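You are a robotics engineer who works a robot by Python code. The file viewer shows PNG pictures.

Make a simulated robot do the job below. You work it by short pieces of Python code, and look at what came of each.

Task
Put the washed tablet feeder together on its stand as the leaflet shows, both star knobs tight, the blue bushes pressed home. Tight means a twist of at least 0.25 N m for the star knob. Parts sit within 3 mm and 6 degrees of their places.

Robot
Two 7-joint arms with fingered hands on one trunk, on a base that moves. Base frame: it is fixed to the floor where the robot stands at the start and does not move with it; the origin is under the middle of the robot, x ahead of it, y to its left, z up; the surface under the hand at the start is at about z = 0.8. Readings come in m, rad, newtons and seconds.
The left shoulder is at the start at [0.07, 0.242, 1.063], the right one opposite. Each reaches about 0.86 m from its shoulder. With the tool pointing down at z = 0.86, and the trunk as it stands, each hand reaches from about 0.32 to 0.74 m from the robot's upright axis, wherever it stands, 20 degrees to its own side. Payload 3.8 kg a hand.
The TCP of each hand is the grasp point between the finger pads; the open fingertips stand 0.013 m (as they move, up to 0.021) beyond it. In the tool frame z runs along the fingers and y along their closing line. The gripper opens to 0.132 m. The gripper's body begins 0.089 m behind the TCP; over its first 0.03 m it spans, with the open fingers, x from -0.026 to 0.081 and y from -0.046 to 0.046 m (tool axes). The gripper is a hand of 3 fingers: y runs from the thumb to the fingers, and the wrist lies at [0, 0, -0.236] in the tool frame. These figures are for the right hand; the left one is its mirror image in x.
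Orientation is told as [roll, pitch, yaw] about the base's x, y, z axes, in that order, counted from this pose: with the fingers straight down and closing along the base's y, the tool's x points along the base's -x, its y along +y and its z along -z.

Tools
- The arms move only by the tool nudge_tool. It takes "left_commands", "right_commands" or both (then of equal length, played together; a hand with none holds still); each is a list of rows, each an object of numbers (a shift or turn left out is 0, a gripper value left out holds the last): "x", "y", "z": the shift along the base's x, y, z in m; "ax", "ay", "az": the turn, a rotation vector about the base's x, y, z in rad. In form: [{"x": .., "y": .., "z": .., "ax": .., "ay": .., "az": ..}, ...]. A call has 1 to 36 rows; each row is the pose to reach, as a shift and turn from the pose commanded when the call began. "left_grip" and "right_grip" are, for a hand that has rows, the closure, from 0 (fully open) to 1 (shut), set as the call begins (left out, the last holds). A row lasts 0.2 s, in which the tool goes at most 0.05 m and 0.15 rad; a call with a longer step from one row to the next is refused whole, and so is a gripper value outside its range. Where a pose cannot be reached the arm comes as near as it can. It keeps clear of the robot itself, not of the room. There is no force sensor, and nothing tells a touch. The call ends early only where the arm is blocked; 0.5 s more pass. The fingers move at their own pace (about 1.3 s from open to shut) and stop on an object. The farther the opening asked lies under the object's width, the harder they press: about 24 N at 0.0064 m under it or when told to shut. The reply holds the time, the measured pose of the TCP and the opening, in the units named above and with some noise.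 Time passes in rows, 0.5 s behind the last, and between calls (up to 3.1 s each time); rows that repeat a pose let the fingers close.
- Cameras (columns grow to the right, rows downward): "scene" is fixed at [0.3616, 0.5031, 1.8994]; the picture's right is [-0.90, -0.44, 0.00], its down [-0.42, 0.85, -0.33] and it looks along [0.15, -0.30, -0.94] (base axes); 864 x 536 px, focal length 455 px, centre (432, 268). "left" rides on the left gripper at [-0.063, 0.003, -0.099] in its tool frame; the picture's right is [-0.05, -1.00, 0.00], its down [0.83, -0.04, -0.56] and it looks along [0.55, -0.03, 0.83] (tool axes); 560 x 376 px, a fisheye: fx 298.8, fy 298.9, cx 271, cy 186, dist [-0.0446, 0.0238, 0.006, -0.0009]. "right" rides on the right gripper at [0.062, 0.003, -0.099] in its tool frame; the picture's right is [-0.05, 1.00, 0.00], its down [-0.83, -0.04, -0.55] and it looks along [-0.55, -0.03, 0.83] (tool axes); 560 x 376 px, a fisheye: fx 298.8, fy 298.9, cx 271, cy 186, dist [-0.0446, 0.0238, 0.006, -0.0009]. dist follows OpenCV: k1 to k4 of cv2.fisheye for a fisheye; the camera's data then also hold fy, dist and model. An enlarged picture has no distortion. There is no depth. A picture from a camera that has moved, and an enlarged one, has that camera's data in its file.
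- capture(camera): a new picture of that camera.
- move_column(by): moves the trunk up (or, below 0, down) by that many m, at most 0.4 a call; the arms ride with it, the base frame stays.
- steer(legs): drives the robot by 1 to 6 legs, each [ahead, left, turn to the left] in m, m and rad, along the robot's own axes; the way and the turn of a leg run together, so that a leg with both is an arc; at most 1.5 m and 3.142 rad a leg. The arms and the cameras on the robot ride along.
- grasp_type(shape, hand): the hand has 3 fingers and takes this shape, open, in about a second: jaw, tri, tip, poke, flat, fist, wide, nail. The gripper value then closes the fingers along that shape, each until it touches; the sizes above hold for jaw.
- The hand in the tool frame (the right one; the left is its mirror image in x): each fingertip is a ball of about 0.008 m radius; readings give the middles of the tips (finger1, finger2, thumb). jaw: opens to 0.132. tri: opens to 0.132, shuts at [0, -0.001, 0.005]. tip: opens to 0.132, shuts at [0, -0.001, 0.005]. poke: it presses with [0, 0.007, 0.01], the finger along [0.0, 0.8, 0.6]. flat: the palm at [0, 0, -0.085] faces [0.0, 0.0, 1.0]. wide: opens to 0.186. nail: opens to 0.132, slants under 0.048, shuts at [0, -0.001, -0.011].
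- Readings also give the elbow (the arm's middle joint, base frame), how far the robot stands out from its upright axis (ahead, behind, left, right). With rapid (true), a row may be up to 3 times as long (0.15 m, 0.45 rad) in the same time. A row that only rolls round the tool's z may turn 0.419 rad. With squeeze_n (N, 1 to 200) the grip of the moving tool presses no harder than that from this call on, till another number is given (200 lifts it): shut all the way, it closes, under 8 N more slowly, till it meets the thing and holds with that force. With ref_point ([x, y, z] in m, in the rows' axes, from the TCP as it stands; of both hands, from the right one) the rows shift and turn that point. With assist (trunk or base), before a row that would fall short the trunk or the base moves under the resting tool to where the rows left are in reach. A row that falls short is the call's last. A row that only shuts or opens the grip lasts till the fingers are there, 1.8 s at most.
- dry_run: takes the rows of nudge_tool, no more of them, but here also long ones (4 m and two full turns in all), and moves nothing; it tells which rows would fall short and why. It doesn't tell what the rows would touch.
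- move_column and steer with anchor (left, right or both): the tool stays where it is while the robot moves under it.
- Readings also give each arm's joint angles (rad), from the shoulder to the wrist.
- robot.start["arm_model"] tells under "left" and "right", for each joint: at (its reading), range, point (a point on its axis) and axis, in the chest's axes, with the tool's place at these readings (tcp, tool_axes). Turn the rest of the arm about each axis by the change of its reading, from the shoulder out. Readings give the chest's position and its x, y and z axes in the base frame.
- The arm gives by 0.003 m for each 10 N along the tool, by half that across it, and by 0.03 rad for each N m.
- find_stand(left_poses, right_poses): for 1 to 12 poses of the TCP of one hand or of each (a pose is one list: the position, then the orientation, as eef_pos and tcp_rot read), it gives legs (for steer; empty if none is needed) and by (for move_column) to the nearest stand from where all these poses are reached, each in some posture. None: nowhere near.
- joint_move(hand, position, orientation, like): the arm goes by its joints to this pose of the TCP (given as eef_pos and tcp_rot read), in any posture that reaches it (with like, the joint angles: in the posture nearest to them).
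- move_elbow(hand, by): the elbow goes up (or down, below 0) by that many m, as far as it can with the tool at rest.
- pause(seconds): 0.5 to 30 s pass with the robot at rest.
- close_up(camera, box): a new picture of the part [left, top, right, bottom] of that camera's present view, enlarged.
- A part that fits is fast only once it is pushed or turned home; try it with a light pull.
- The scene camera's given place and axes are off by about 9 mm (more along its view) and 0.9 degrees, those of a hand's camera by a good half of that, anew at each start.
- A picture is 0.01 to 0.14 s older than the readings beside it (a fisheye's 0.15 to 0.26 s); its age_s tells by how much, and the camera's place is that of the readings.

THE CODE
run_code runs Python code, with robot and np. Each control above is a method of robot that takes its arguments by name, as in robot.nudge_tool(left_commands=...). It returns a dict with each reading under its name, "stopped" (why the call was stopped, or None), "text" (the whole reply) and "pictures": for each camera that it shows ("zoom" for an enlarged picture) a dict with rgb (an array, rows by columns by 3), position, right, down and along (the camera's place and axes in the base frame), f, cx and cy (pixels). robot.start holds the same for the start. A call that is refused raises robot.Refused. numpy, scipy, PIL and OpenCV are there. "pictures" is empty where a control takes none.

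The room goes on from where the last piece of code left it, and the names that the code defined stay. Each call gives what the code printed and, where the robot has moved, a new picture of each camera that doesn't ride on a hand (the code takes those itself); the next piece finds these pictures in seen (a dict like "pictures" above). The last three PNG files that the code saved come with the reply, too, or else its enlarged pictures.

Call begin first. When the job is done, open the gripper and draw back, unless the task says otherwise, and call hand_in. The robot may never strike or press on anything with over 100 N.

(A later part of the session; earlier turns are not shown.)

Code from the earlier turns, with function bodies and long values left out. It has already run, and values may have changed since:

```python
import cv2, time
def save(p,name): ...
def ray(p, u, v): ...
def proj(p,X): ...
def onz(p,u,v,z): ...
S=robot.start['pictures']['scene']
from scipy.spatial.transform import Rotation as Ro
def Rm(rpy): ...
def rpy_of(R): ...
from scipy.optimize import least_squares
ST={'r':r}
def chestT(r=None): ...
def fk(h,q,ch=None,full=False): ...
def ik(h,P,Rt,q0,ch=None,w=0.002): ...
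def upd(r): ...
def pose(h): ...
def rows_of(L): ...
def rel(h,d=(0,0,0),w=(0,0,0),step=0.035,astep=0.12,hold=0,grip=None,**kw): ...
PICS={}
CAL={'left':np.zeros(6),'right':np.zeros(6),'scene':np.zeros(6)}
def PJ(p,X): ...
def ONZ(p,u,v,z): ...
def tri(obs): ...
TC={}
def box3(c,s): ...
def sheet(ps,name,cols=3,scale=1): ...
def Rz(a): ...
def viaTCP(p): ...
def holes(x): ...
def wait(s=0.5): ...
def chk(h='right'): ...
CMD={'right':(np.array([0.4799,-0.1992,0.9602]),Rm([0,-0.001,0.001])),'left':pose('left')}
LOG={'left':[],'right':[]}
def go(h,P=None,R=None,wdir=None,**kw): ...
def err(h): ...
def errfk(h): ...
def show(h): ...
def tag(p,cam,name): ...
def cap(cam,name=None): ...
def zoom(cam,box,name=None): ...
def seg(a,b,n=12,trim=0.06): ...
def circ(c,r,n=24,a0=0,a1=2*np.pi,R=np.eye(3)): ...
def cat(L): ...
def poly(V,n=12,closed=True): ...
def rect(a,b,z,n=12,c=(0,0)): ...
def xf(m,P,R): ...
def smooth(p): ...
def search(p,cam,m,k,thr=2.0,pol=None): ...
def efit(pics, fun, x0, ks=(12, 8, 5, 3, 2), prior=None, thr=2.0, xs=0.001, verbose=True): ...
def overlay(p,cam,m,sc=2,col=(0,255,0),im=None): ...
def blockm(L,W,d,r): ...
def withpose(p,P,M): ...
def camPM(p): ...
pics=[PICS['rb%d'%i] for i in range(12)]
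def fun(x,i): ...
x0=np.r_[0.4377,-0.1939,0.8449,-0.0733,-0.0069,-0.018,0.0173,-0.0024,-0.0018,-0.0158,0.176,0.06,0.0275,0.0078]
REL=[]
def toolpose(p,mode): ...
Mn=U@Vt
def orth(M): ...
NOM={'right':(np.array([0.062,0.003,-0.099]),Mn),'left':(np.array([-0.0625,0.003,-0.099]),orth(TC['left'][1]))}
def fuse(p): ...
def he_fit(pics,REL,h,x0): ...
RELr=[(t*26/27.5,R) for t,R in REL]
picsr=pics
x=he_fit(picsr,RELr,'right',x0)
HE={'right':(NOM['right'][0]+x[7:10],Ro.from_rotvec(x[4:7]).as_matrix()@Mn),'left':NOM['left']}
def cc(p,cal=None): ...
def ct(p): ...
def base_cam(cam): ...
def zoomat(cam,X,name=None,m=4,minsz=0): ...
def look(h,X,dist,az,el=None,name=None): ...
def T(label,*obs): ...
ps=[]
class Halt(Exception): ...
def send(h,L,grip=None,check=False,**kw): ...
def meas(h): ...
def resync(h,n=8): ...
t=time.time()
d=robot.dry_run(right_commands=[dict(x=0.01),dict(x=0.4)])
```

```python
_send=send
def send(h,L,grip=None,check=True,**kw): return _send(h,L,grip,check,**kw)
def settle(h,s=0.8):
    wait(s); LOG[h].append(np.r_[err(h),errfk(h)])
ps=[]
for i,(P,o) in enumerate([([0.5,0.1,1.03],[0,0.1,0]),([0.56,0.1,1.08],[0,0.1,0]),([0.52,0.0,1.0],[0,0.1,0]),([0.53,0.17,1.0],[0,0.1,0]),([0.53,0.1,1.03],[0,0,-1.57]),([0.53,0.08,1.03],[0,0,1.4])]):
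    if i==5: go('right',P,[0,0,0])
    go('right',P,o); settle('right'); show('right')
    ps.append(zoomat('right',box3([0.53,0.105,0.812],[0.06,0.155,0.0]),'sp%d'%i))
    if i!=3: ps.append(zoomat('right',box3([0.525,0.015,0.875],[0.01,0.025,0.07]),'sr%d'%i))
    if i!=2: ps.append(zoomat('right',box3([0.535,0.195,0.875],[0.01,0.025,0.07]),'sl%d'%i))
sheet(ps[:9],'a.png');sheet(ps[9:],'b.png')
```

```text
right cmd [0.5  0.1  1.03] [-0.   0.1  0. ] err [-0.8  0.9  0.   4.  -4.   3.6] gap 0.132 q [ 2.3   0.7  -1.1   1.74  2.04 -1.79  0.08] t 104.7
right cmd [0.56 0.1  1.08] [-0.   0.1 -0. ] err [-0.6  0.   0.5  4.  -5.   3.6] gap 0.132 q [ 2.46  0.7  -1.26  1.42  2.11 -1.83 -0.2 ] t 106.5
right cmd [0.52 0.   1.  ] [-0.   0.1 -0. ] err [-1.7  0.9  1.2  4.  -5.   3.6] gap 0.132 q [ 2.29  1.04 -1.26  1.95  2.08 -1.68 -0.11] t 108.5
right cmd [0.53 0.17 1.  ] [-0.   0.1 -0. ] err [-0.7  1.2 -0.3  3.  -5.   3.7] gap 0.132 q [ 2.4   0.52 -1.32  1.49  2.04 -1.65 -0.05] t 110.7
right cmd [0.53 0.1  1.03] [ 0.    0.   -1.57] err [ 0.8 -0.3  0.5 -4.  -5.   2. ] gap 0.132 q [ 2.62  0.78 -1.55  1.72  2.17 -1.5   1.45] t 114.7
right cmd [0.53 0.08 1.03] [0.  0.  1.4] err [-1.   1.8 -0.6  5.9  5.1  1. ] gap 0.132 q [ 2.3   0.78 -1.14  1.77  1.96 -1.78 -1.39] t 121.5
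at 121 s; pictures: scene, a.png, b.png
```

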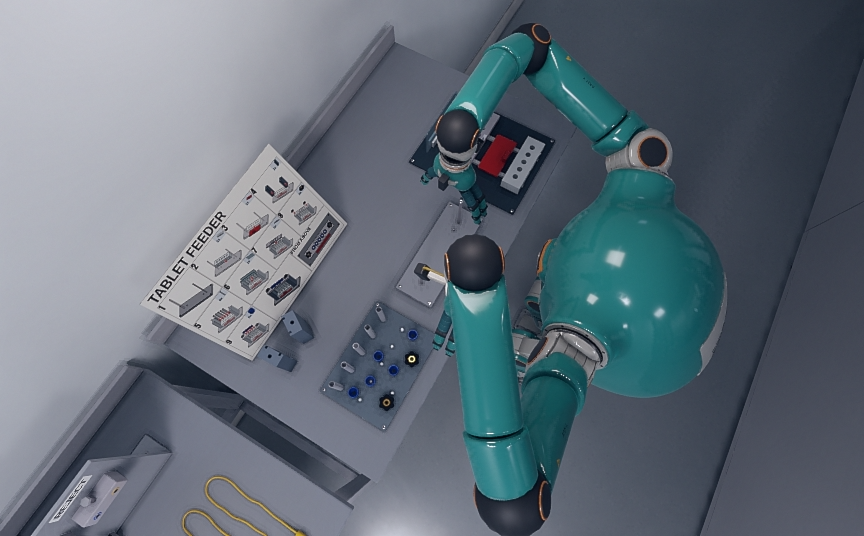

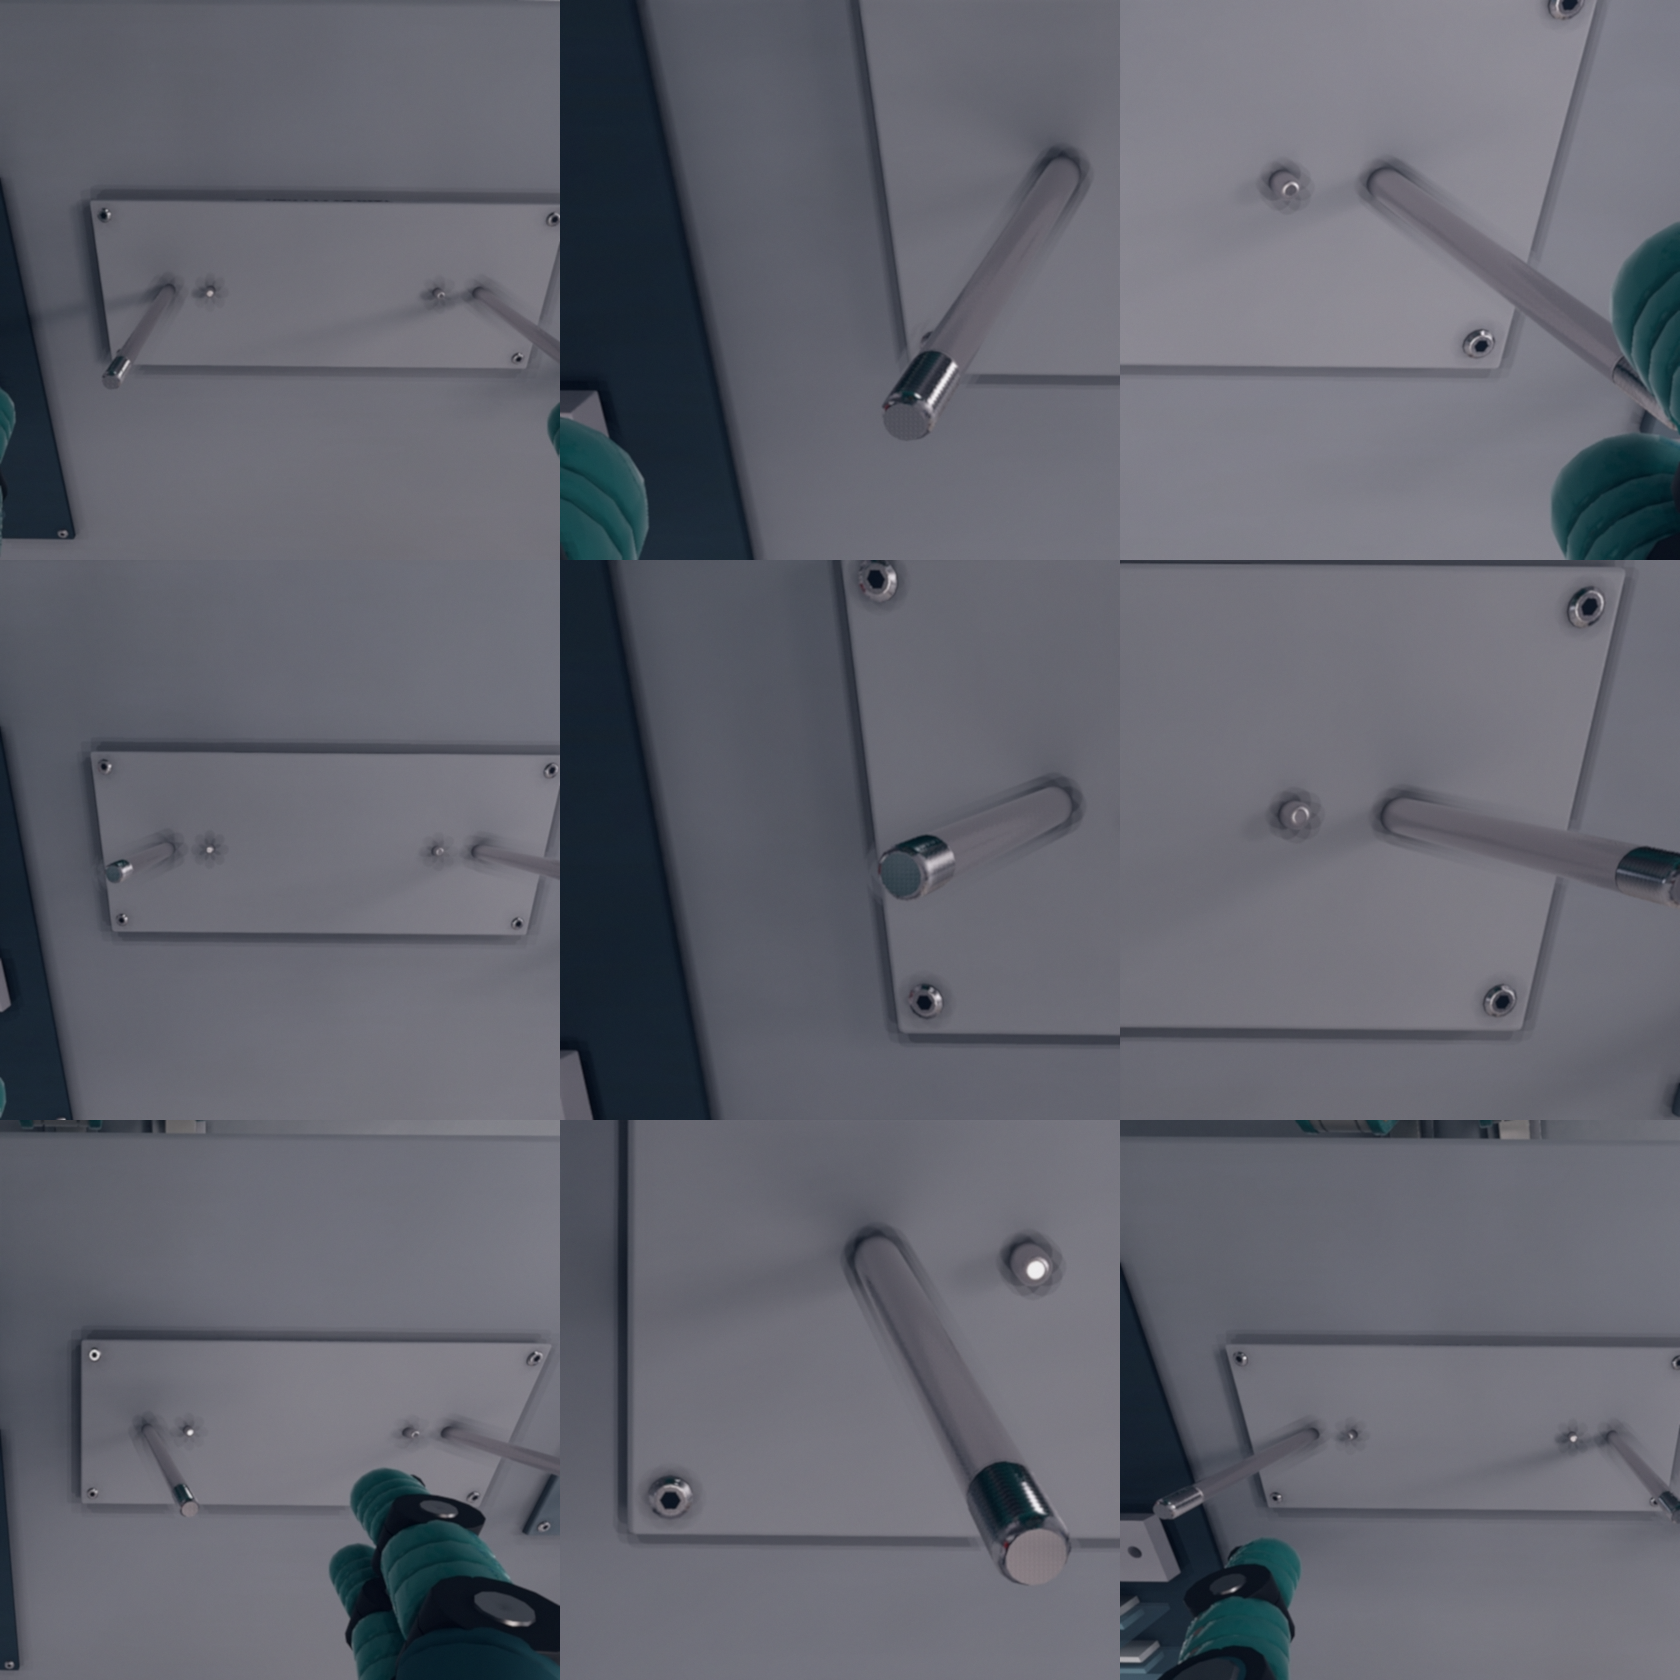

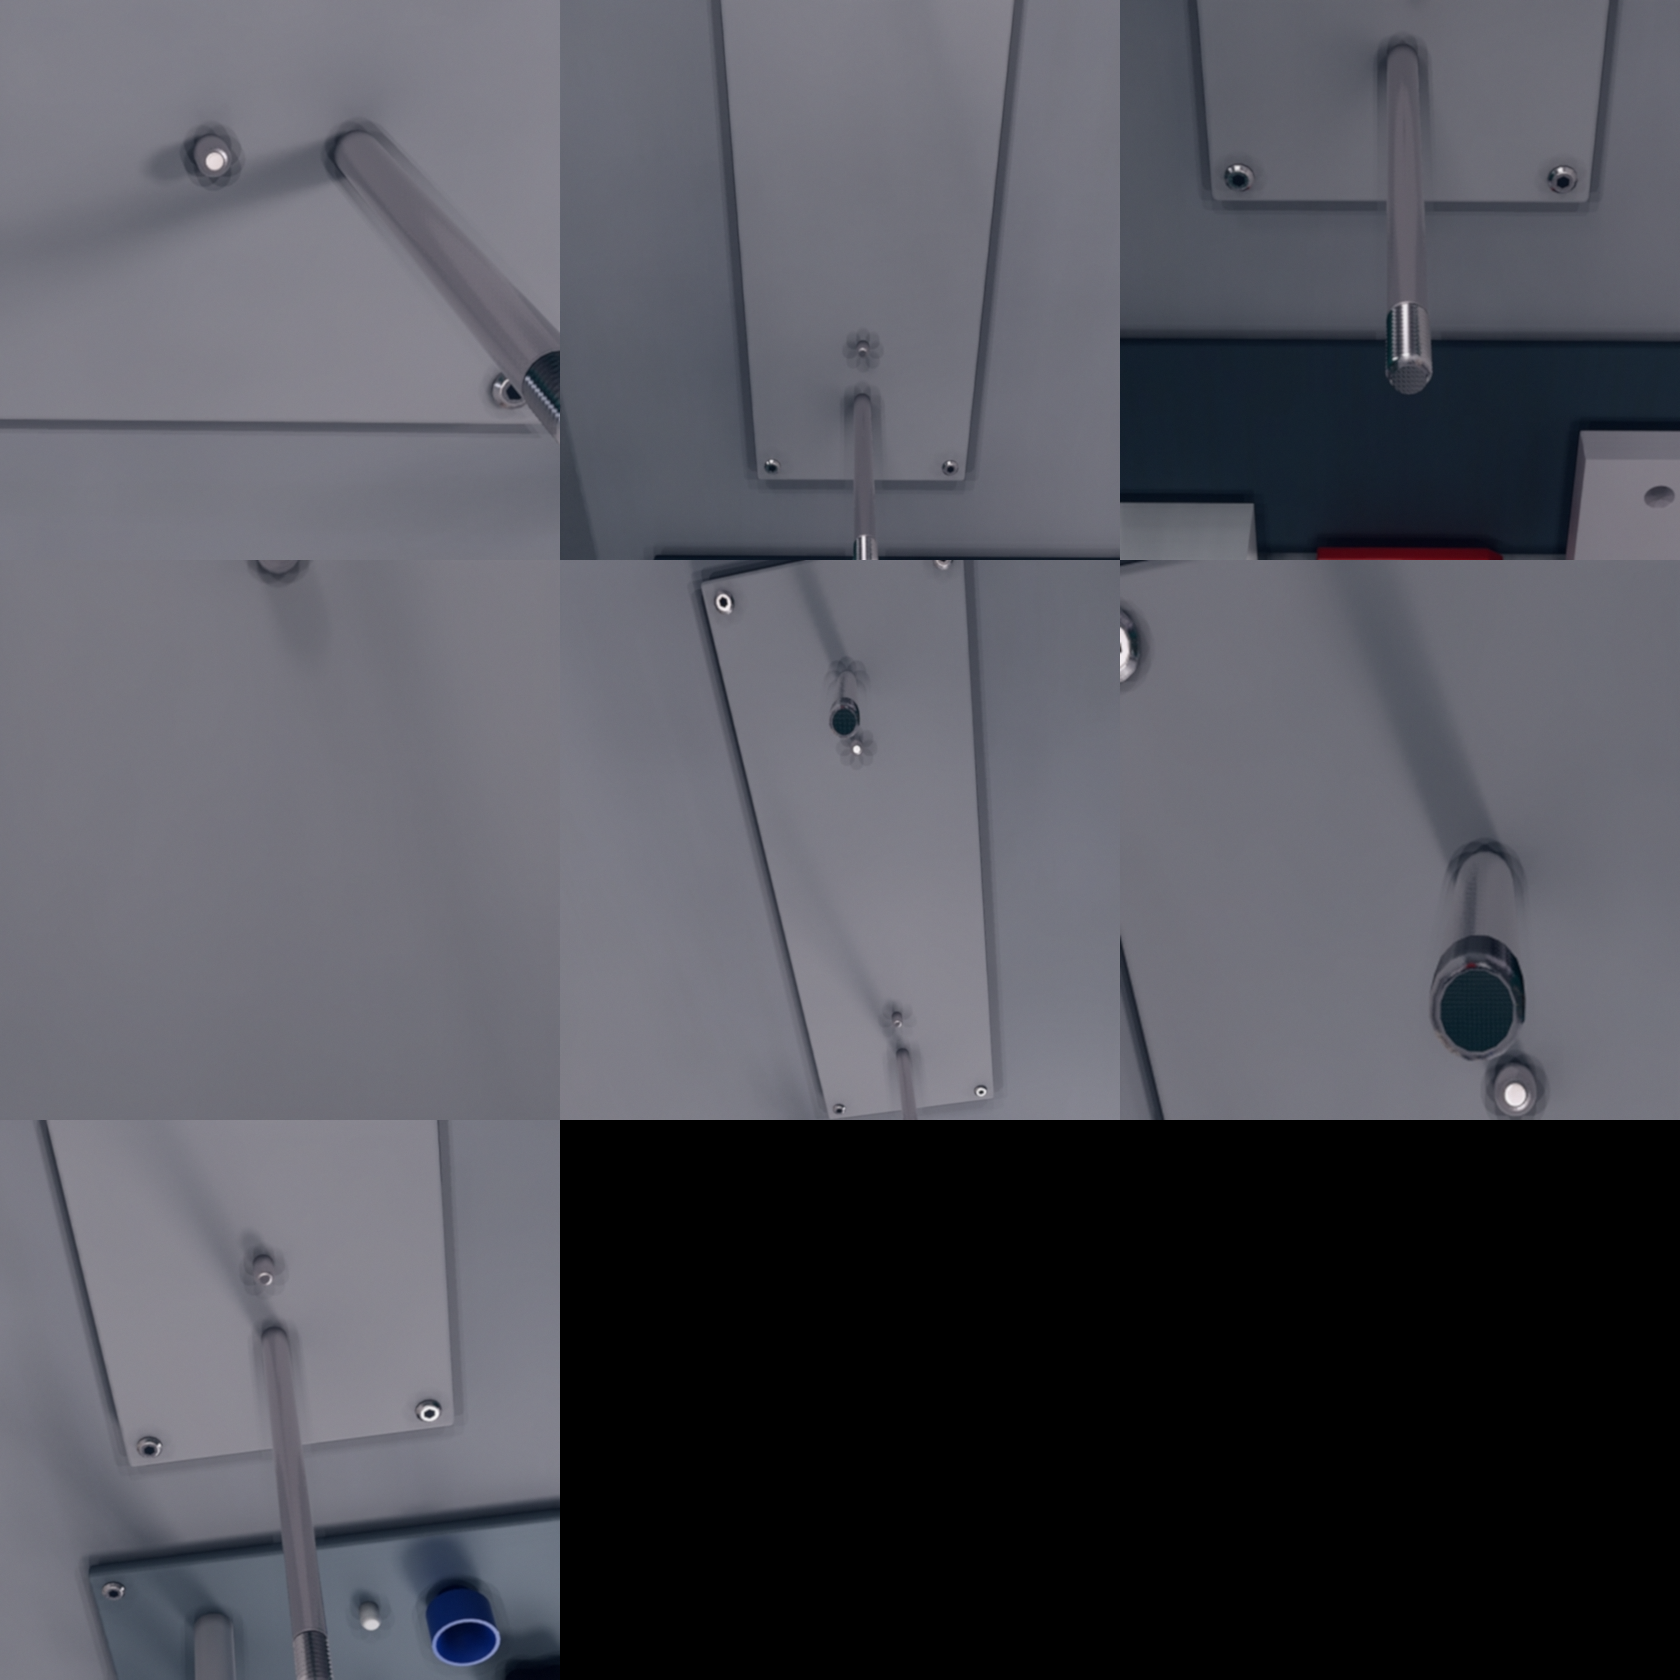

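```python
def rebias(h,n=None):
    E=np.array(LOG[h][-(n or 0):]); e=(E[:,:3].mean(0)*0.6+E[:,6:9].mean(0)*0.4)/1000
    print('rebias',len(E),E[:,:3].mean(0).round(2),E[:,6:9].mean(0).round(2)); CMD[h]=(CMD[h][0]+e,CMD[h][1]); LOG[h]=[]; return e
e=rebias('right')
for k,p in PICS.items():
    if k[:2] in('sp','sr','sl') and k!='st0': p['cmd']=(p['cmd'][0]+e,p['cmd'][1]@Ro.from_rotvec([-.005,-.0046,-.0022]).as_matrix()); p.pop('_f',None)
CMD['right']=(CMD['right'][0],CMD['right'][1]@Ro.from_rotvec([-.005,-.0046,-.0022]).as_matrix())
pR=T('pin -y',('sp0',210,293),('sp1',209.5,849.5),('sp2',190,1432),('sr2',1035.5,1270),('sp3',1353,1436),('sp5',856.5,749),('sr5',1515,1094))
pL=T('pin +y',('sl0',1291,188),('sl1',1301,816),('sl3',214.5,161),('sp3',1573,1438),('sl5',265.5,1279),('sp2',415,1434))
rR=T('rod -y top',('sr0',907,419),('sr1',901,875),('sr2',1035,1556),('sr4',1409,378),('sr5',1476,1010),('sp3',1164,1509))
s1=T('screw near -y',('sp0',104,215),('sp1',104,766),('sr1',876,579),('sp2',94,1355),('sp3',1241,1359),('sr4',1239,179),('sp5',724,602))
s2=T('screw far -y',('sr1',925,1002),('sr2',670,1499),('sp3',1276,1497),('sr4',1563,180))
s3=T('screw near +y',('sp0',554,219),('sl1',1589,607),('sp2',535,1359),('sl5',149,1450))
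s4=T('screw far +y',('sl0',1481,345),('sl1',1503,1002),('sp2',476,1496),('sl5',429,1413))
c1=T('corner near -y',('sp0',90,201),('sp1',91,752),('sp2',82,1340),('sp3',1227,1345),('sr4',1212,201),('sp5',701,582))
c4=T('corner far +y',('sl0',1500,368),('sl1',1523,1029),('sl5',454,1424))
print((pR+pL)/2,(s1+s2+s3+s4)/4,np.linalg.norm(pR-pL),np.arctan2(-(pL-pR)[0],(pL-pR)[1]),np.arctan2(-(s3+s4-s1-s2)[0],(s3+s4-s1-s2)[1]),np.linalg.norm(s3-s1),np.linalg.norm(s2-s1))
```

```text
rebias 6 [-0.67  0.75  0.22] [-0.37  0.89  0.62]
pin -y [0.5271 0.0611 0.8196] [0.9  0.48 0.68 1.08 1.37 1.   1.  ]
pin +y [0.535  0.2025 0.8226] [0.66 1.04 0.76 0.36 0.8  0.41]
rod -y top [0.5255 0.0347 0.9514] [0.35 0.42 0.91 0.4  0.89 0.58]
screw near -y [0.4913 0.011  0.8504] [16.22 10.36 10.03 16.16 16.16 10.83 69.83]
screw far -y [ 0.5676 -0.0027  0.8144] [0.52 0.63 0.27 0.17]
screw near +y [0.511  0.2308 0.8673] [26.06 18.96 22.4  61.47]
screw far +y [0.5339 0.1932 0.9231] [11.88 30.92 23.25 33.57]
corner near -y [0.4878 0.0086 0.8632] [21.02 12.44 21.61 21.64 14.47 77.2 ]
corner far +y [0.5243 0.1809 0.9655] [ 8.13 33.31 34.28]
[0.531  0.1318 0.8211] [0.5259 0.1081 0.8638] 0.14169262518597026 -0.05557475025713836 0.03363829200432048 0.22132606817456962 0.08545842445733921
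at 121 s; pictures: none, as the robot has not moved
```

```python
OB={'pR':[('sp0',210,293),('sp1',209.5,849.5),('sp2',190,1432),('sr2',1035.5,1270),('sp3',1353,1436),('sp5',856.5,749),('sr5',1515,1094)],
'pL':[('sl0',1291,188),('sl1',1301,816),('sl3',214.5,161),('sp3',1573,1438),('sl5',265.5,1279),('sp2',415,1434)],
'rR':[('sr0',907,419),('sr1',901,875),('sr2',1035,1556),('sr4',1409,378),('sr5',1476,1010),('sp3',1164,1509)],
's1':[('sp0',104,215),('sp1',104,766),('sr1',876,579),('sp2',94,1355),('sp3',1241,1359),('sr4',1239,179)],
's2':[('sr1',925,1002),('sr2',670,1499),('sp3',1276,1497),('sr4',1563,180),('sp5',724,602)],
's3':[('sp0',554,219),('sl1',1589,607),('sp2',535,1359),('sl5',429,1413)],
's4':[('sl0',1481,345),('sl1',1503,1002),('sp2',476,1496),('sl5',149,1450)],
'c1':[('sp0',90,201),('sp1',91,752),('sp2',82,1340),('sp3',1227,1345),('sr4',1212,201)],
'c4':[('sl0',1500,368),('sl1',1523,1029),('sl5',131,1467)]}
X={k:T(k,*v) for k,v in OB.items()}
keys=list(OB)
def f(x):
    o=[]; t0,M0=NOM['right']
    for p,(t,Rr) in zip(picsr,RELr):
        P,R=fuse(p); M=R@Ro.from_rotvec(x[4:7]).as_matrix()@M0; c=P+R@(t0+x[7:10])
        o.append(np.r_[(c+M@t-x[:3])*1000,Ro.from_matrix(M@Rr@Rz(x[3]).T).as_rotvec()*[60,60,200]])
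    for j,k in enumerate(keys):
        for n,u,v in OB[k]:
            p=PICS[n]; P,R=fuse(p); c=withpose(p,P+R@(t0+x[7:10]),R@Ro.from_rotvec(x[4:7]).as_matrix()@M0)
            oo,d=ray(c,u%560,v%560); Y=x[10+3*j:13+3*j]-oo; o.append((Y-d*(d@Y))*500)
    return np.concatenate(o)
s=least_squares(f,np.r_[x,np.concatenate([X[k] for k in keys])],x_scale=0.01)
print(s.x[:10]); print(s.fun[:72].reshape(-1,6).T.round(2))
i=72
for j,k in enumerate(keys):
    print(k,s.x[10+3*j:13+3*j],[(n,(s.fun[i+3*m:i+3*m+3]*2).round(1)) for m,(n,u,v) in enumerate(OB[k])]); i+=3*len(OB[k])
```

```text
pR [0.5271 0.0611 0.8196] [0.9  0.48 0.68 1.08 1.37 1.   1.  ]
pL [0.535  0.2025 0.8226] [0.66 1.04 0.76 0.36 0.8  0.41]
rR [0.5255 0.0347 0.9514] [0.35 0.42 0.91 0.4  0.89 0.58]
s1 [0.4794 0.0022 0.8142] [0.78 0.96 0.58 0.75 0.81 0.43]
s2 [ 0.5674 -0.0029  0.8141] [0.49 0.83 0.2  0.3  1.04]
s3 [0.4947 0.2665 0.8146] [0.59 0.81 0.96 0.73]
s4 [0.5824 0.2613 0.8151] [0.69 0.74 0.48 0.51]
c1 [ 0.4714 -0.0047  0.8128] [0.92 0.85 0.23 1.02 0.55]
c4 [0.5905 0.2691 0.812 ] [0.6  0.7  0.51]
[ 0.4398 -0.1939  0.8451 -0.0555  0.008   0.0085  0.0016  0.0036 -0.0029 -0.0001]
[[ 0.03 -0.46 -0.09  0.39  0.29 -0.09  0.14  0.05 -0.2  -0.19  0.23 -0.1 ]
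 [ 0.05 -0.13  0.33  0.27 -0.06 -0.05 -0.02  0.15  0.03 -0.17  0.07 -0.47]
 [ 0.05 -0.3   0.2   0.1   0.1  -0.25  0.    0.03  0.13 -0.11  0.26 -0.21]
 [-0.11 -0.05  0.18 -0.1  -0.2  -0.05 -0.02 -0.11 -0.22 -0.12  0.14 -0.15]
 [-0.09  0.06  0.13 -0.18 -0.09 -0.59  0.25 -0.07  0.19  0.1   0.17 -0.03]
 [-0.05 -0.18 -0.01 -0.03  0.04 -0.04  0.32  0.01  0.07  0.17  0.01 -0.3 ]]
pR [0.5272 0.0609 0.8194] [('sp0', array([ 0.1,  0.9, -0.1])), ('sp1', array([ 0.4, -0. ,  0. ])), ('sp2', array([-0.3, -0.3, -0.1])), ('sr2', array([-0.7, -0.1, -0.2])), ('sp3', array([-0.8, -1.1,  0.3])), ('sp5', array([0.7, 0.3, 0.1])), ('sr5', array([0.7, 0.4, 0.1]))]
pL [0.5347 0.2023 0.8224] [('sl0', array([0.6, 0.2, 0.2])), ('sl1', array([ 0.1, -0.8, -0.2])), ('sl3', array([-0.9,  0.1, -0.2])), ('sp3', array([-0.4,  0.2, -0.1])), ('sl5', array([0.5, 0.1, 0.1])), ('sp2', array([-0. ,  0.2,  0.1]))]
rR [0.5256 0.0347 0.9513] [('sr0', array([ 0.2,  0.2, -0. ])), ('sr1', array([ 0. , -0.3,  0.1])), ('sr2', array([-0.6, -0. , -0.2])), ('sr4', array([-0.2,  0.2, -0.2])), ('sr5', array([0.9, 0.3, 0.1])), ('sp3', array([-0.2, -0.4,  0.3]))]
s1 [0.4795 0.0019 0.8143] [('sp0', array([ 0.3,  0.6, -0.1])), ('sp1', array([ 0.8, -0.3,  0. ])), ('sr1', array([ 0.4, -0.2,  0. ])), ('sp2', array([-0.5,  0.1, -0. ])), ('sp3', array([-0.9, -0.3,  0.2])), ('sr4', array([-0. ,  0.1, -0. ]))]
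s2 [ 0.5676 -0.003   0.8142] [('sr1', array([ 0.1, -0.2,  0.1])), ('sr2', array([-0.5,  0.1, -0.2])), ('sp3', array([-0.3, -0.1, -0. ])), ('sr4', array([-0. , -0.1,  0.1])), ('sp5', array([0.7, 0.4, 0.1]))]
s3 [0.4943 0.2662 0.8142] [('sp0', array([0.2, 0.5, 0.3])), ('sl1', array([ 0.1, -0.5, -0.2])), ('sp2', array([-0.7,  0.1,  0. ])), ('sl5', array([ 0.4, -0. , -0. ]))]
s4 [0.582  0.2613 0.8148] [('sl0', array([-0.1,  0.6,  0.3])), ('sl1', array([-0.3, -0.4, -0.2])), ('sp2', array([ 0.5, -0.3, -0.1])), ('sl5', array([-0.1,  0.1,  0.1]))]
c1 [ 0.4716 -0.0051  0.8129] [('sp0', array([ 0.3,  0.8, -0.2])), ('sp1', array([ 0.3, -0.5,  0.1])), ('sp2', array([-0.,  0., -0.])), ('sp3', array([-1. , -0.5,  0.3])), ('sr4', array([ 0.4,  0.2, -0.2]))]
c4 [0.59   0.2687 0.8122] [('sl0', array([-0.2,  0.4,  0.1])), ('sl1', array([ 0. , -0.5, -0.2])), ('sl5', array([0.2, 0. , 0.1]))]
at 121 s; pictures: none, as the robot has not moved
```

```python
HE['right']=(NOM['right'][0]+s.x[7:10],Ro.from_rotvec(s.x[4:7]).as_matrix()@Mn)
BLK=(s.x[:3].copy(),s.x[3])
go('right',[0.5,-0.1,1.03],[0,0,0]); go('right',[0.47,-0.2,1.0],[0,0,-1.0]); settle('right'); show('right')
q,e,mg=ik('left',np.array([0.5,0.38,1.1]),Rm([0,0,1.57]),np.array([2.2,1.6,-1.1,2.1,-2.1,1.8,1.0])); print(q,e,mg)
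r=upd(robot.joint_move(hand='left',position=[0.5,0.38,1.1],orientation=[0,0,1.57],like=[float(a) for a in q])); print(r['text'])
CMD['left']=(np.array([0.5,0.38,1.1]),Rm([0,0,1.57])); settle('left'); show('left'); show('right')
save(cap('left'),'a.png')
```

```text
right cmd [ 0.47 -0.2   1.  ] [ 0.  0. -1.] err [-0.3 -0.4  0.9  2.   2.5  4. ] gap 0.132 q [ 2.27  1.78 -1.29  2.3   2.09 -1.7   0.49] t 127.3
[ 2.5107  1.6841 -1.3434  1.9768 -0.9723  1.9492  0.953 ] 2.4912658463192288e-05 0.057959354920811945
time: 131.5
left_eef_pos: [0.5004, 0.3804, 1.0996]
left_tcp_rot: [0.0, 0.002, 1.572]
left_finger_gap: 0.1318
left_shape: jaw
left_fingertips: [[-0.0123, 0.0745, 0.005], [0.0121, 0.0746, 0.0049], [-0.001, -0.075, 0.0042]]
left_joint angles: [2.515, 1.684, -1.351, 1.974, -0.972, 1.948, 0.951]
left_elbow: [0.3225, 0.5845, 1.2078]
right_eef_pos: [0.4697, -0.2004, 1.0009]
right_tcp_rot: [-0.002, 0.004, -0.994]
right_finger_gap: 0.132
right_shape: jaw
right_fingertips: [[0.0118, 0.074, 0.0053], [-0.0118, 0.0738, 0.0045], [0.0006, -0.0747, 0.0045]]
right_joint angles: [2.265, 1.773, -1.293, 2.297, 2.087, -1.698, 0.489]
right_elbow: [0.3052, -0.4447, 1.1834]
trunk travel left (down, up): [-0.37, 0.112]
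robot x, y, heading: [0.1183, 0.0782, -0.006]
stands out: [0.466, 0.28, 0.577, 0.594]
chest position: [0.162, 0.0794, 1.0697]
chest axes: [[0.8891, 0.0, -0.4578], [0.0, 1.0, 0.0001], [0.4578, -0.0001, 0.8891]]
left cmd [0.5  0.38 1.1 ] [0.   0.   1.57] err [ 0.3  0.6 -0.6 -3.  -0.   2. ] gap 0.1318 q [ 2.52  1.68 -1.35  1.97 -0.97  1.95  0.95] t 132.3
right cmd [ 0.47 -0.2   1.  ] [ 0.  0. -1.] err [-0.3 -0.3  0.9  2.3  3.9  6. ] gap 0.132 q [ 2.26  1.78 -1.29  2.3   2.09 -1.7   0.49] t 132.3
at 132 s; pictures: scene, a.png
```

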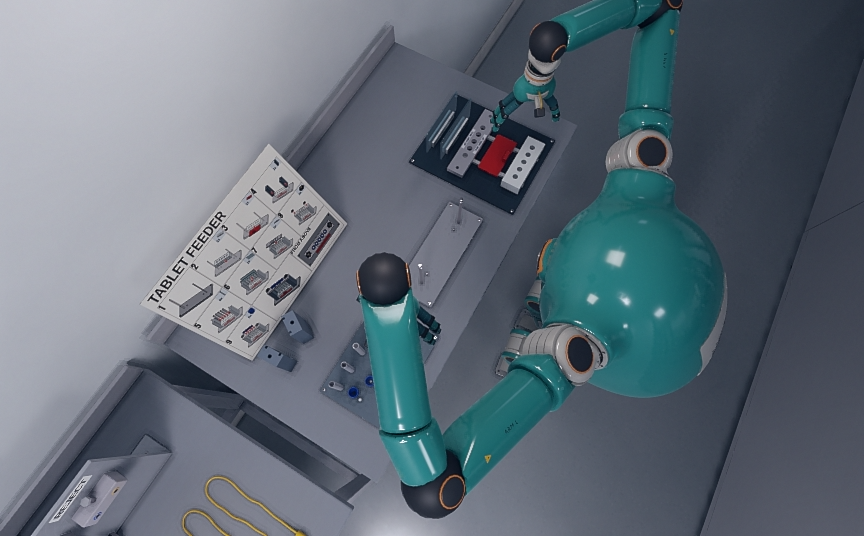

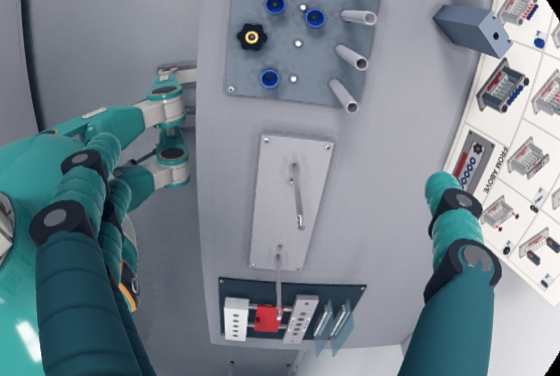

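```python
def grip(h,g,**kw):
    r=send(h,[(np.zeros(3),np.zeros(3))],grip=g,check=False,**kw); return r[h+'_finger_gap'],np.array(r[h+'_fingertips'])
ps=[]
for sh in ('jaw','tri','tip','nail'):
    upd(robot.grasp_type(shape=sh,hand='left'))
    for g in (0.2,0.4,0.6,0.7,0.8,0.9,1.0) if sh in('jaw','nail') else (0.6,0.8,0.9,1.0):
        gp,ft=grip('left',g); print(sh,g,gp,ft.ravel())
        if g==0.9: wait(); ps.append(cap('left')); ps.append(zoomat('scene',box3(CMD['left'][0]+[0,0,0.04],[0.05,0.05,0.05])))
upd(robot.grasp_type(shape='jaw',hand='left'))
sheet(ps[::2],'a.png',2)
```

```text
jaw 0.2 0.1037 [-0.012   0.0564  0.0065  0.0122  0.056   0.006  -0.0003 -0.054   0.005 ]
jaw 0.4 0.0788 [-0.0125  0.0472  0.0048  0.0118  0.0472  0.005   0.0002 -0.0487  0.0051]
jaw 0.6 0.053 [-0.0123  0.0344  0.0049  0.0123  0.0346  0.0048  0.0001 -0.0362  0.004 ]
jaw 0.7 0.0367 [-0.0127  0.0258  0.0047  0.0122  0.0261  0.0054  0.     -0.0267  0.0043]
jaw 0.8 0.0256 [-0.0119  0.0205  0.0047  0.0113  0.021   0.0056  0.     -0.0217  0.0037]
jaw 0.9 0.0125 [-0.0117  0.0131  0.0053  0.0121  0.0138  0.0049  0.0001 -0.0146  0.0044]
jaw 1.0 0.0001 [-0.0119  0.0031  0.0045  0.0115  0.0025  0.0041  0.0003 -0.0024  0.0021]
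tri 0.6 0.052 [-0.0113  0.0341  0.0053  0.0122  0.0339  0.0048 -0.0004 -0.0348  0.0044]
tri 0.8 0.0267 [-0.0118  0.0214  0.0045  0.0128  0.0215  0.0055 -0.0004 -0.0222  0.0038]
tri 0.9 0.0131 [-0.0119  0.0132  0.0056  0.0121  0.0134  0.0048  0.0001 -0.0145  0.0031]
tri 1.0 0.0 [-0.0116  0.0025  0.0036  0.0125  0.0031  0.0038  0.     -0.0027  0.002 ]
tip 0.6 0.0519 [-0.0122  0.0331  0.0042  0.0113  0.0328  0.0044  0.0001 -0.0356  0.0039]
tip 0.8 0.0247 [-0.0116  0.0185  0.0041  0.0125  0.0188  0.0045  0.0002 -0.0186  0.0028]
tip 0.9 0.0129 [-0.012   0.0129  0.0041  0.0118  0.0123  0.0037 -0.0006 -0.0116  0.0035]
tip 1.0 0.0002 [-0.0113  0.0024  0.0045  0.0116  0.0029  0.0055 -0.0002 -0.0066  0.0031]
nail 0.2 0.103 [-0.0123  0.0598  0.0046  0.0117  0.0604  0.0044 -0.0004 -0.06    0.004 ]
nail 0.4 0.0784 [-0.0116  0.0469  0.0053  0.0125  0.0469  0.0049  0.0006 -0.0484  0.004 ]
nail 0.6 0.0519 [-0.0119  0.0309 -0.0082  0.0117  0.0304 -0.0081 -0.0003 -0.031  -0.0079]
nail 0.7 0.0397 [-0.0111  0.0282 -0.0101  0.0125  0.0284 -0.01    0.0006 -0.0282 -0.012 ]
nail 0.8 0.0251 [-0.012   0.021  -0.011   0.0126  0.0217 -0.0117  0.     -0.0209 -0.012 ]
nail 0.9 0.0123 [-0.012   0.0146 -0.012   0.0121  0.0145 -0.0129  0.     -0.0151 -0.0117]
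nail 1.0 0.0 [-0.0121  0.0034 -0.0103  0.0111  0.0046 -0.0111 -0.0003 -0.0059 -0.0132]
at 167 s; pictures: scene, a.png
```

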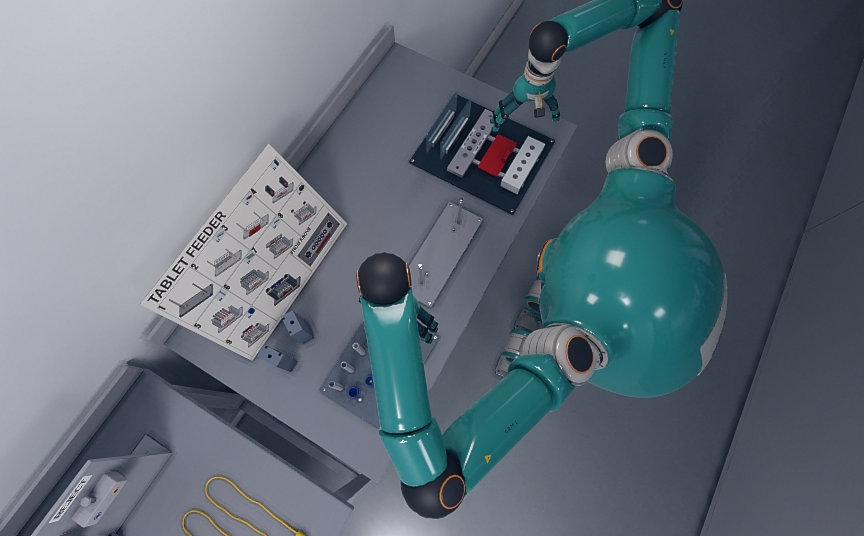

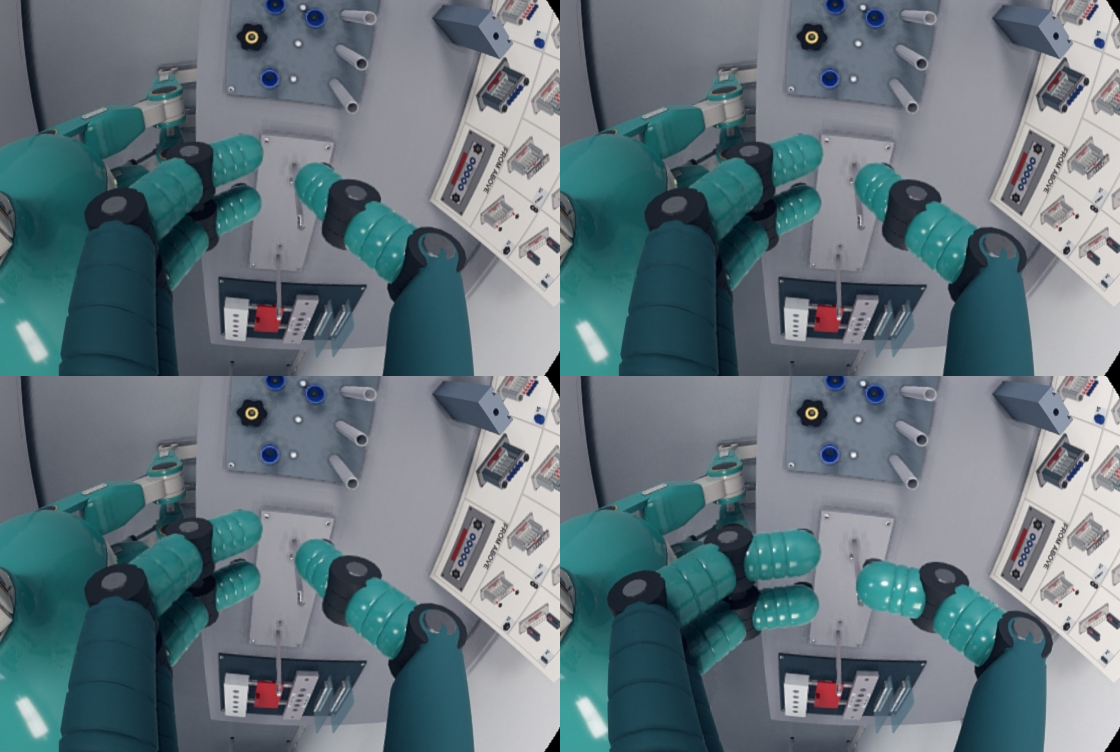

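```python
def rectify(p,cam,O,U,V,w,h,s):
    # image of plane O+U*a+V*b, a in w, b in h, s m per px
    a=np.arange(w[0],w[1],s); b=np.arange(h[0],h[1],s); A,B=np.meshgrid(a,b)
    X=np.array(O)+A[...,None]*np.array(U)+B[...,None]*np.array(V)
    uv=proj(cam,X.reshape(-1,3)).reshape(len(b),len(a),2).astype(np.float32)
    return cv2.remap(p['rgb'],uv[...,0],uv[...,1],cv2.INTER_CUBIC)
def gridded(im,w,h,s,step=0.01,lab=True):
    im=im.copy(); o=im.copy()
    for a in np.arange(np.ceil(w[0]/step-1e-6)*step,w[1],step):
        u=int(round((a-w[0])/s)); cv2.line(o,(u,0),(u,im.shape[0]),(255,255,0),1); cv2.putText(im,'%d'%round(a*1000),(u+2,10),0,0.35,(255,255,0),1);cv2.putText(o,'%d'%round(a*1000),(u+2,10),0,0.35,(255,255,0),1)
    for b in np.arange(np.ceil(h[0]/step-1e-6)*step,h[1],step):
        v=int(round((b-h[0])/s)); cv2.line(o,(0,v),(im.shape[1],v),(255,255,0),1); cv2.putText(im,'%d'%round(b*1000),(2,v-2),0,0.35,(255,255,0),1);cv2.putText(o,'%d'%round(b*1000),(2,v-2),0,0.35,(255,255,0),1)
    return cv2.addWeighted(im,0.7,o,0.3,0)
ims=[]
for g in (0.57,0.7,0.85,0.95):
    gp,ft=grip('right',g); wait(); print(g,ST['r']['right_finger_gap'],np.ravel(ST['r']['right_fingertips'])); p=cap('right')
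    w=(-0.08,0.08);h=(-0.07,0.025);s_=0.0002
    a=rectify(p,ct(p),[0.012,0,0],[0,1,0],[0,0,1],w,h,s_); b=rectify(p,ct(p),[0.0,0,0],[0,1,0],[0,0,1],w,h,s_); a[:,:400]=b[:,:400]
    ims.append(gridded(a,w,h,s_))
sheet(ims,'a.png',2)
```

```text
0.57 0.0559 [ 0.0119  0.0357  0.005  -0.0114  0.036   0.0052  0.0003 -0.0369  0.0039]
0.7 0.0404 [ 0.0118  0.0273  0.0044 -0.0122  0.0266  0.0042 -0.0004 -0.029   0.0043]
0.85 0.0204 [ 0.0109  0.0182  0.0054 -0.012   0.0181  0.0053 -0.0001 -0.0187  0.0041]
0.95 0.0057 [ 0.0122  0.0119  0.0045 -0.0123  0.0116  0.005   0.     -0.0121  0.0043]
at 175 s; pictures: scene, a.png
```

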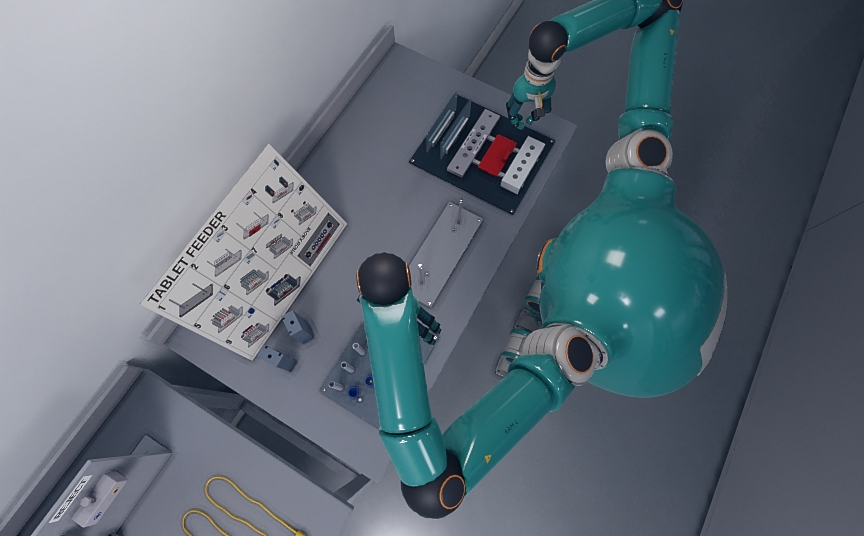

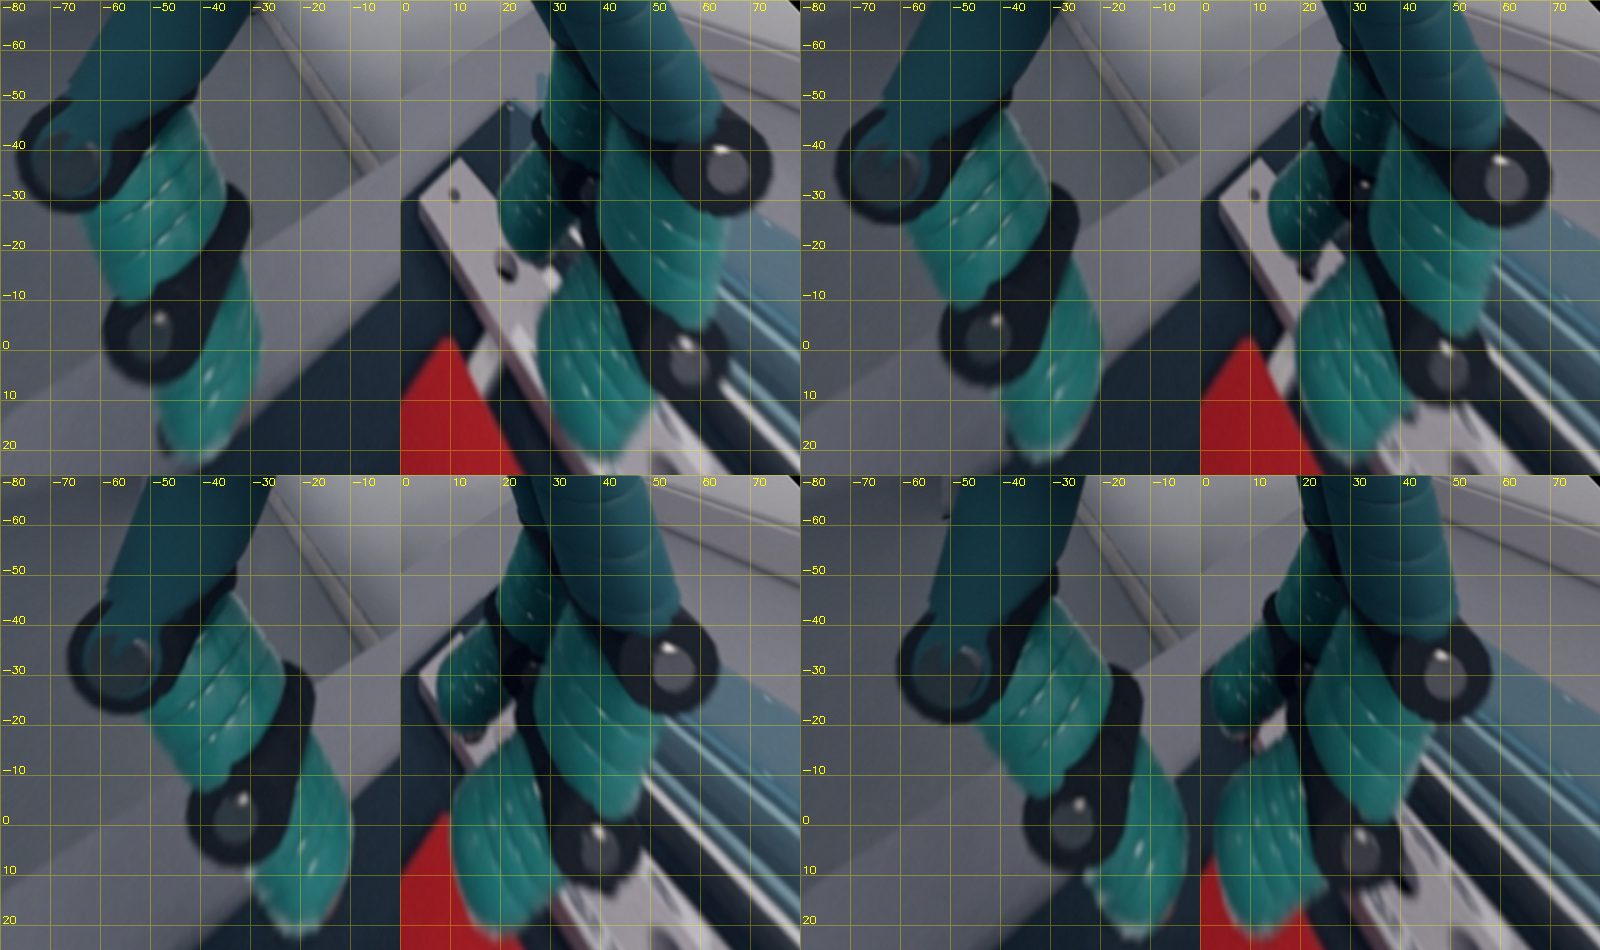

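```python
def Rx(a): return Ro.from_euler('x',a).as_matrix()
def Ry(a): return Ro.from_euler('y',a).as_matrix()
go('right',[0.5,-0.05,1.06],[0,0,0.5],grip=0); go('right',[0.5,0.15,1.06],Rx(0.8)@Rm([0,0,1.57])); settle('right'); show('right')
ims=[]
for g in (0.57,0.75,0.88,0.96):
    gp,ft=grip('left',g); wait(); print(g,ST['r']['left_finger_gap'],np.ravel(ST['r']['left_fingertips'])); P,R=pose('left')
    p=zoomat('right',box3(P+[0,0,0.035],[0.07,0.01,0.055]))
    w=(-0.08,0.08);h=(-0.1,0.025);s_=0.0002
    a=rectify(p,cc(p),P+R@[0.012,0,0],R[:,1],R[:,2],w,h,s_); b=rectify(p,cc(p),P,R[:,1],R[:,2],w,h,s_); a[:,:400]=b[:,:400]
    ims.append(gridded(a,w,h,s_))
sheet(ims,'a.png',2); save(cap('right'),'b.png')
```

```text
right cmd [0.5  0.15 1.06] [ 0.001 -0.8    1.57 ] err [ 0.9 -0.8  0.4 -0.  -6.1 -6. ] gap 0.1314 q [ 1.98  1.01 -0.89  2.13  1.85 -1.06 -1.49] t 181.6
0.57 0.0571 [-0.0118  0.0369  0.0048  0.0118  0.0373  0.0053 -0.0001 -0.0365  0.0038]
0.75 0.0321 [-0.0113  0.024   0.0048  0.0123  0.0233  0.0044  0.     -0.0257  0.0043]
0.88 0.015 [-0.0119  0.0158  0.0067  0.012   0.0158  0.0055  0.0006 -0.0169  0.0045]
0.96 0.0049 [-0.0118  0.0095  0.0053  0.0116  0.0113  0.0051  0.0002 -0.0105  0.0039]
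at 190 s; pictures: scene, a.png, b.png
```

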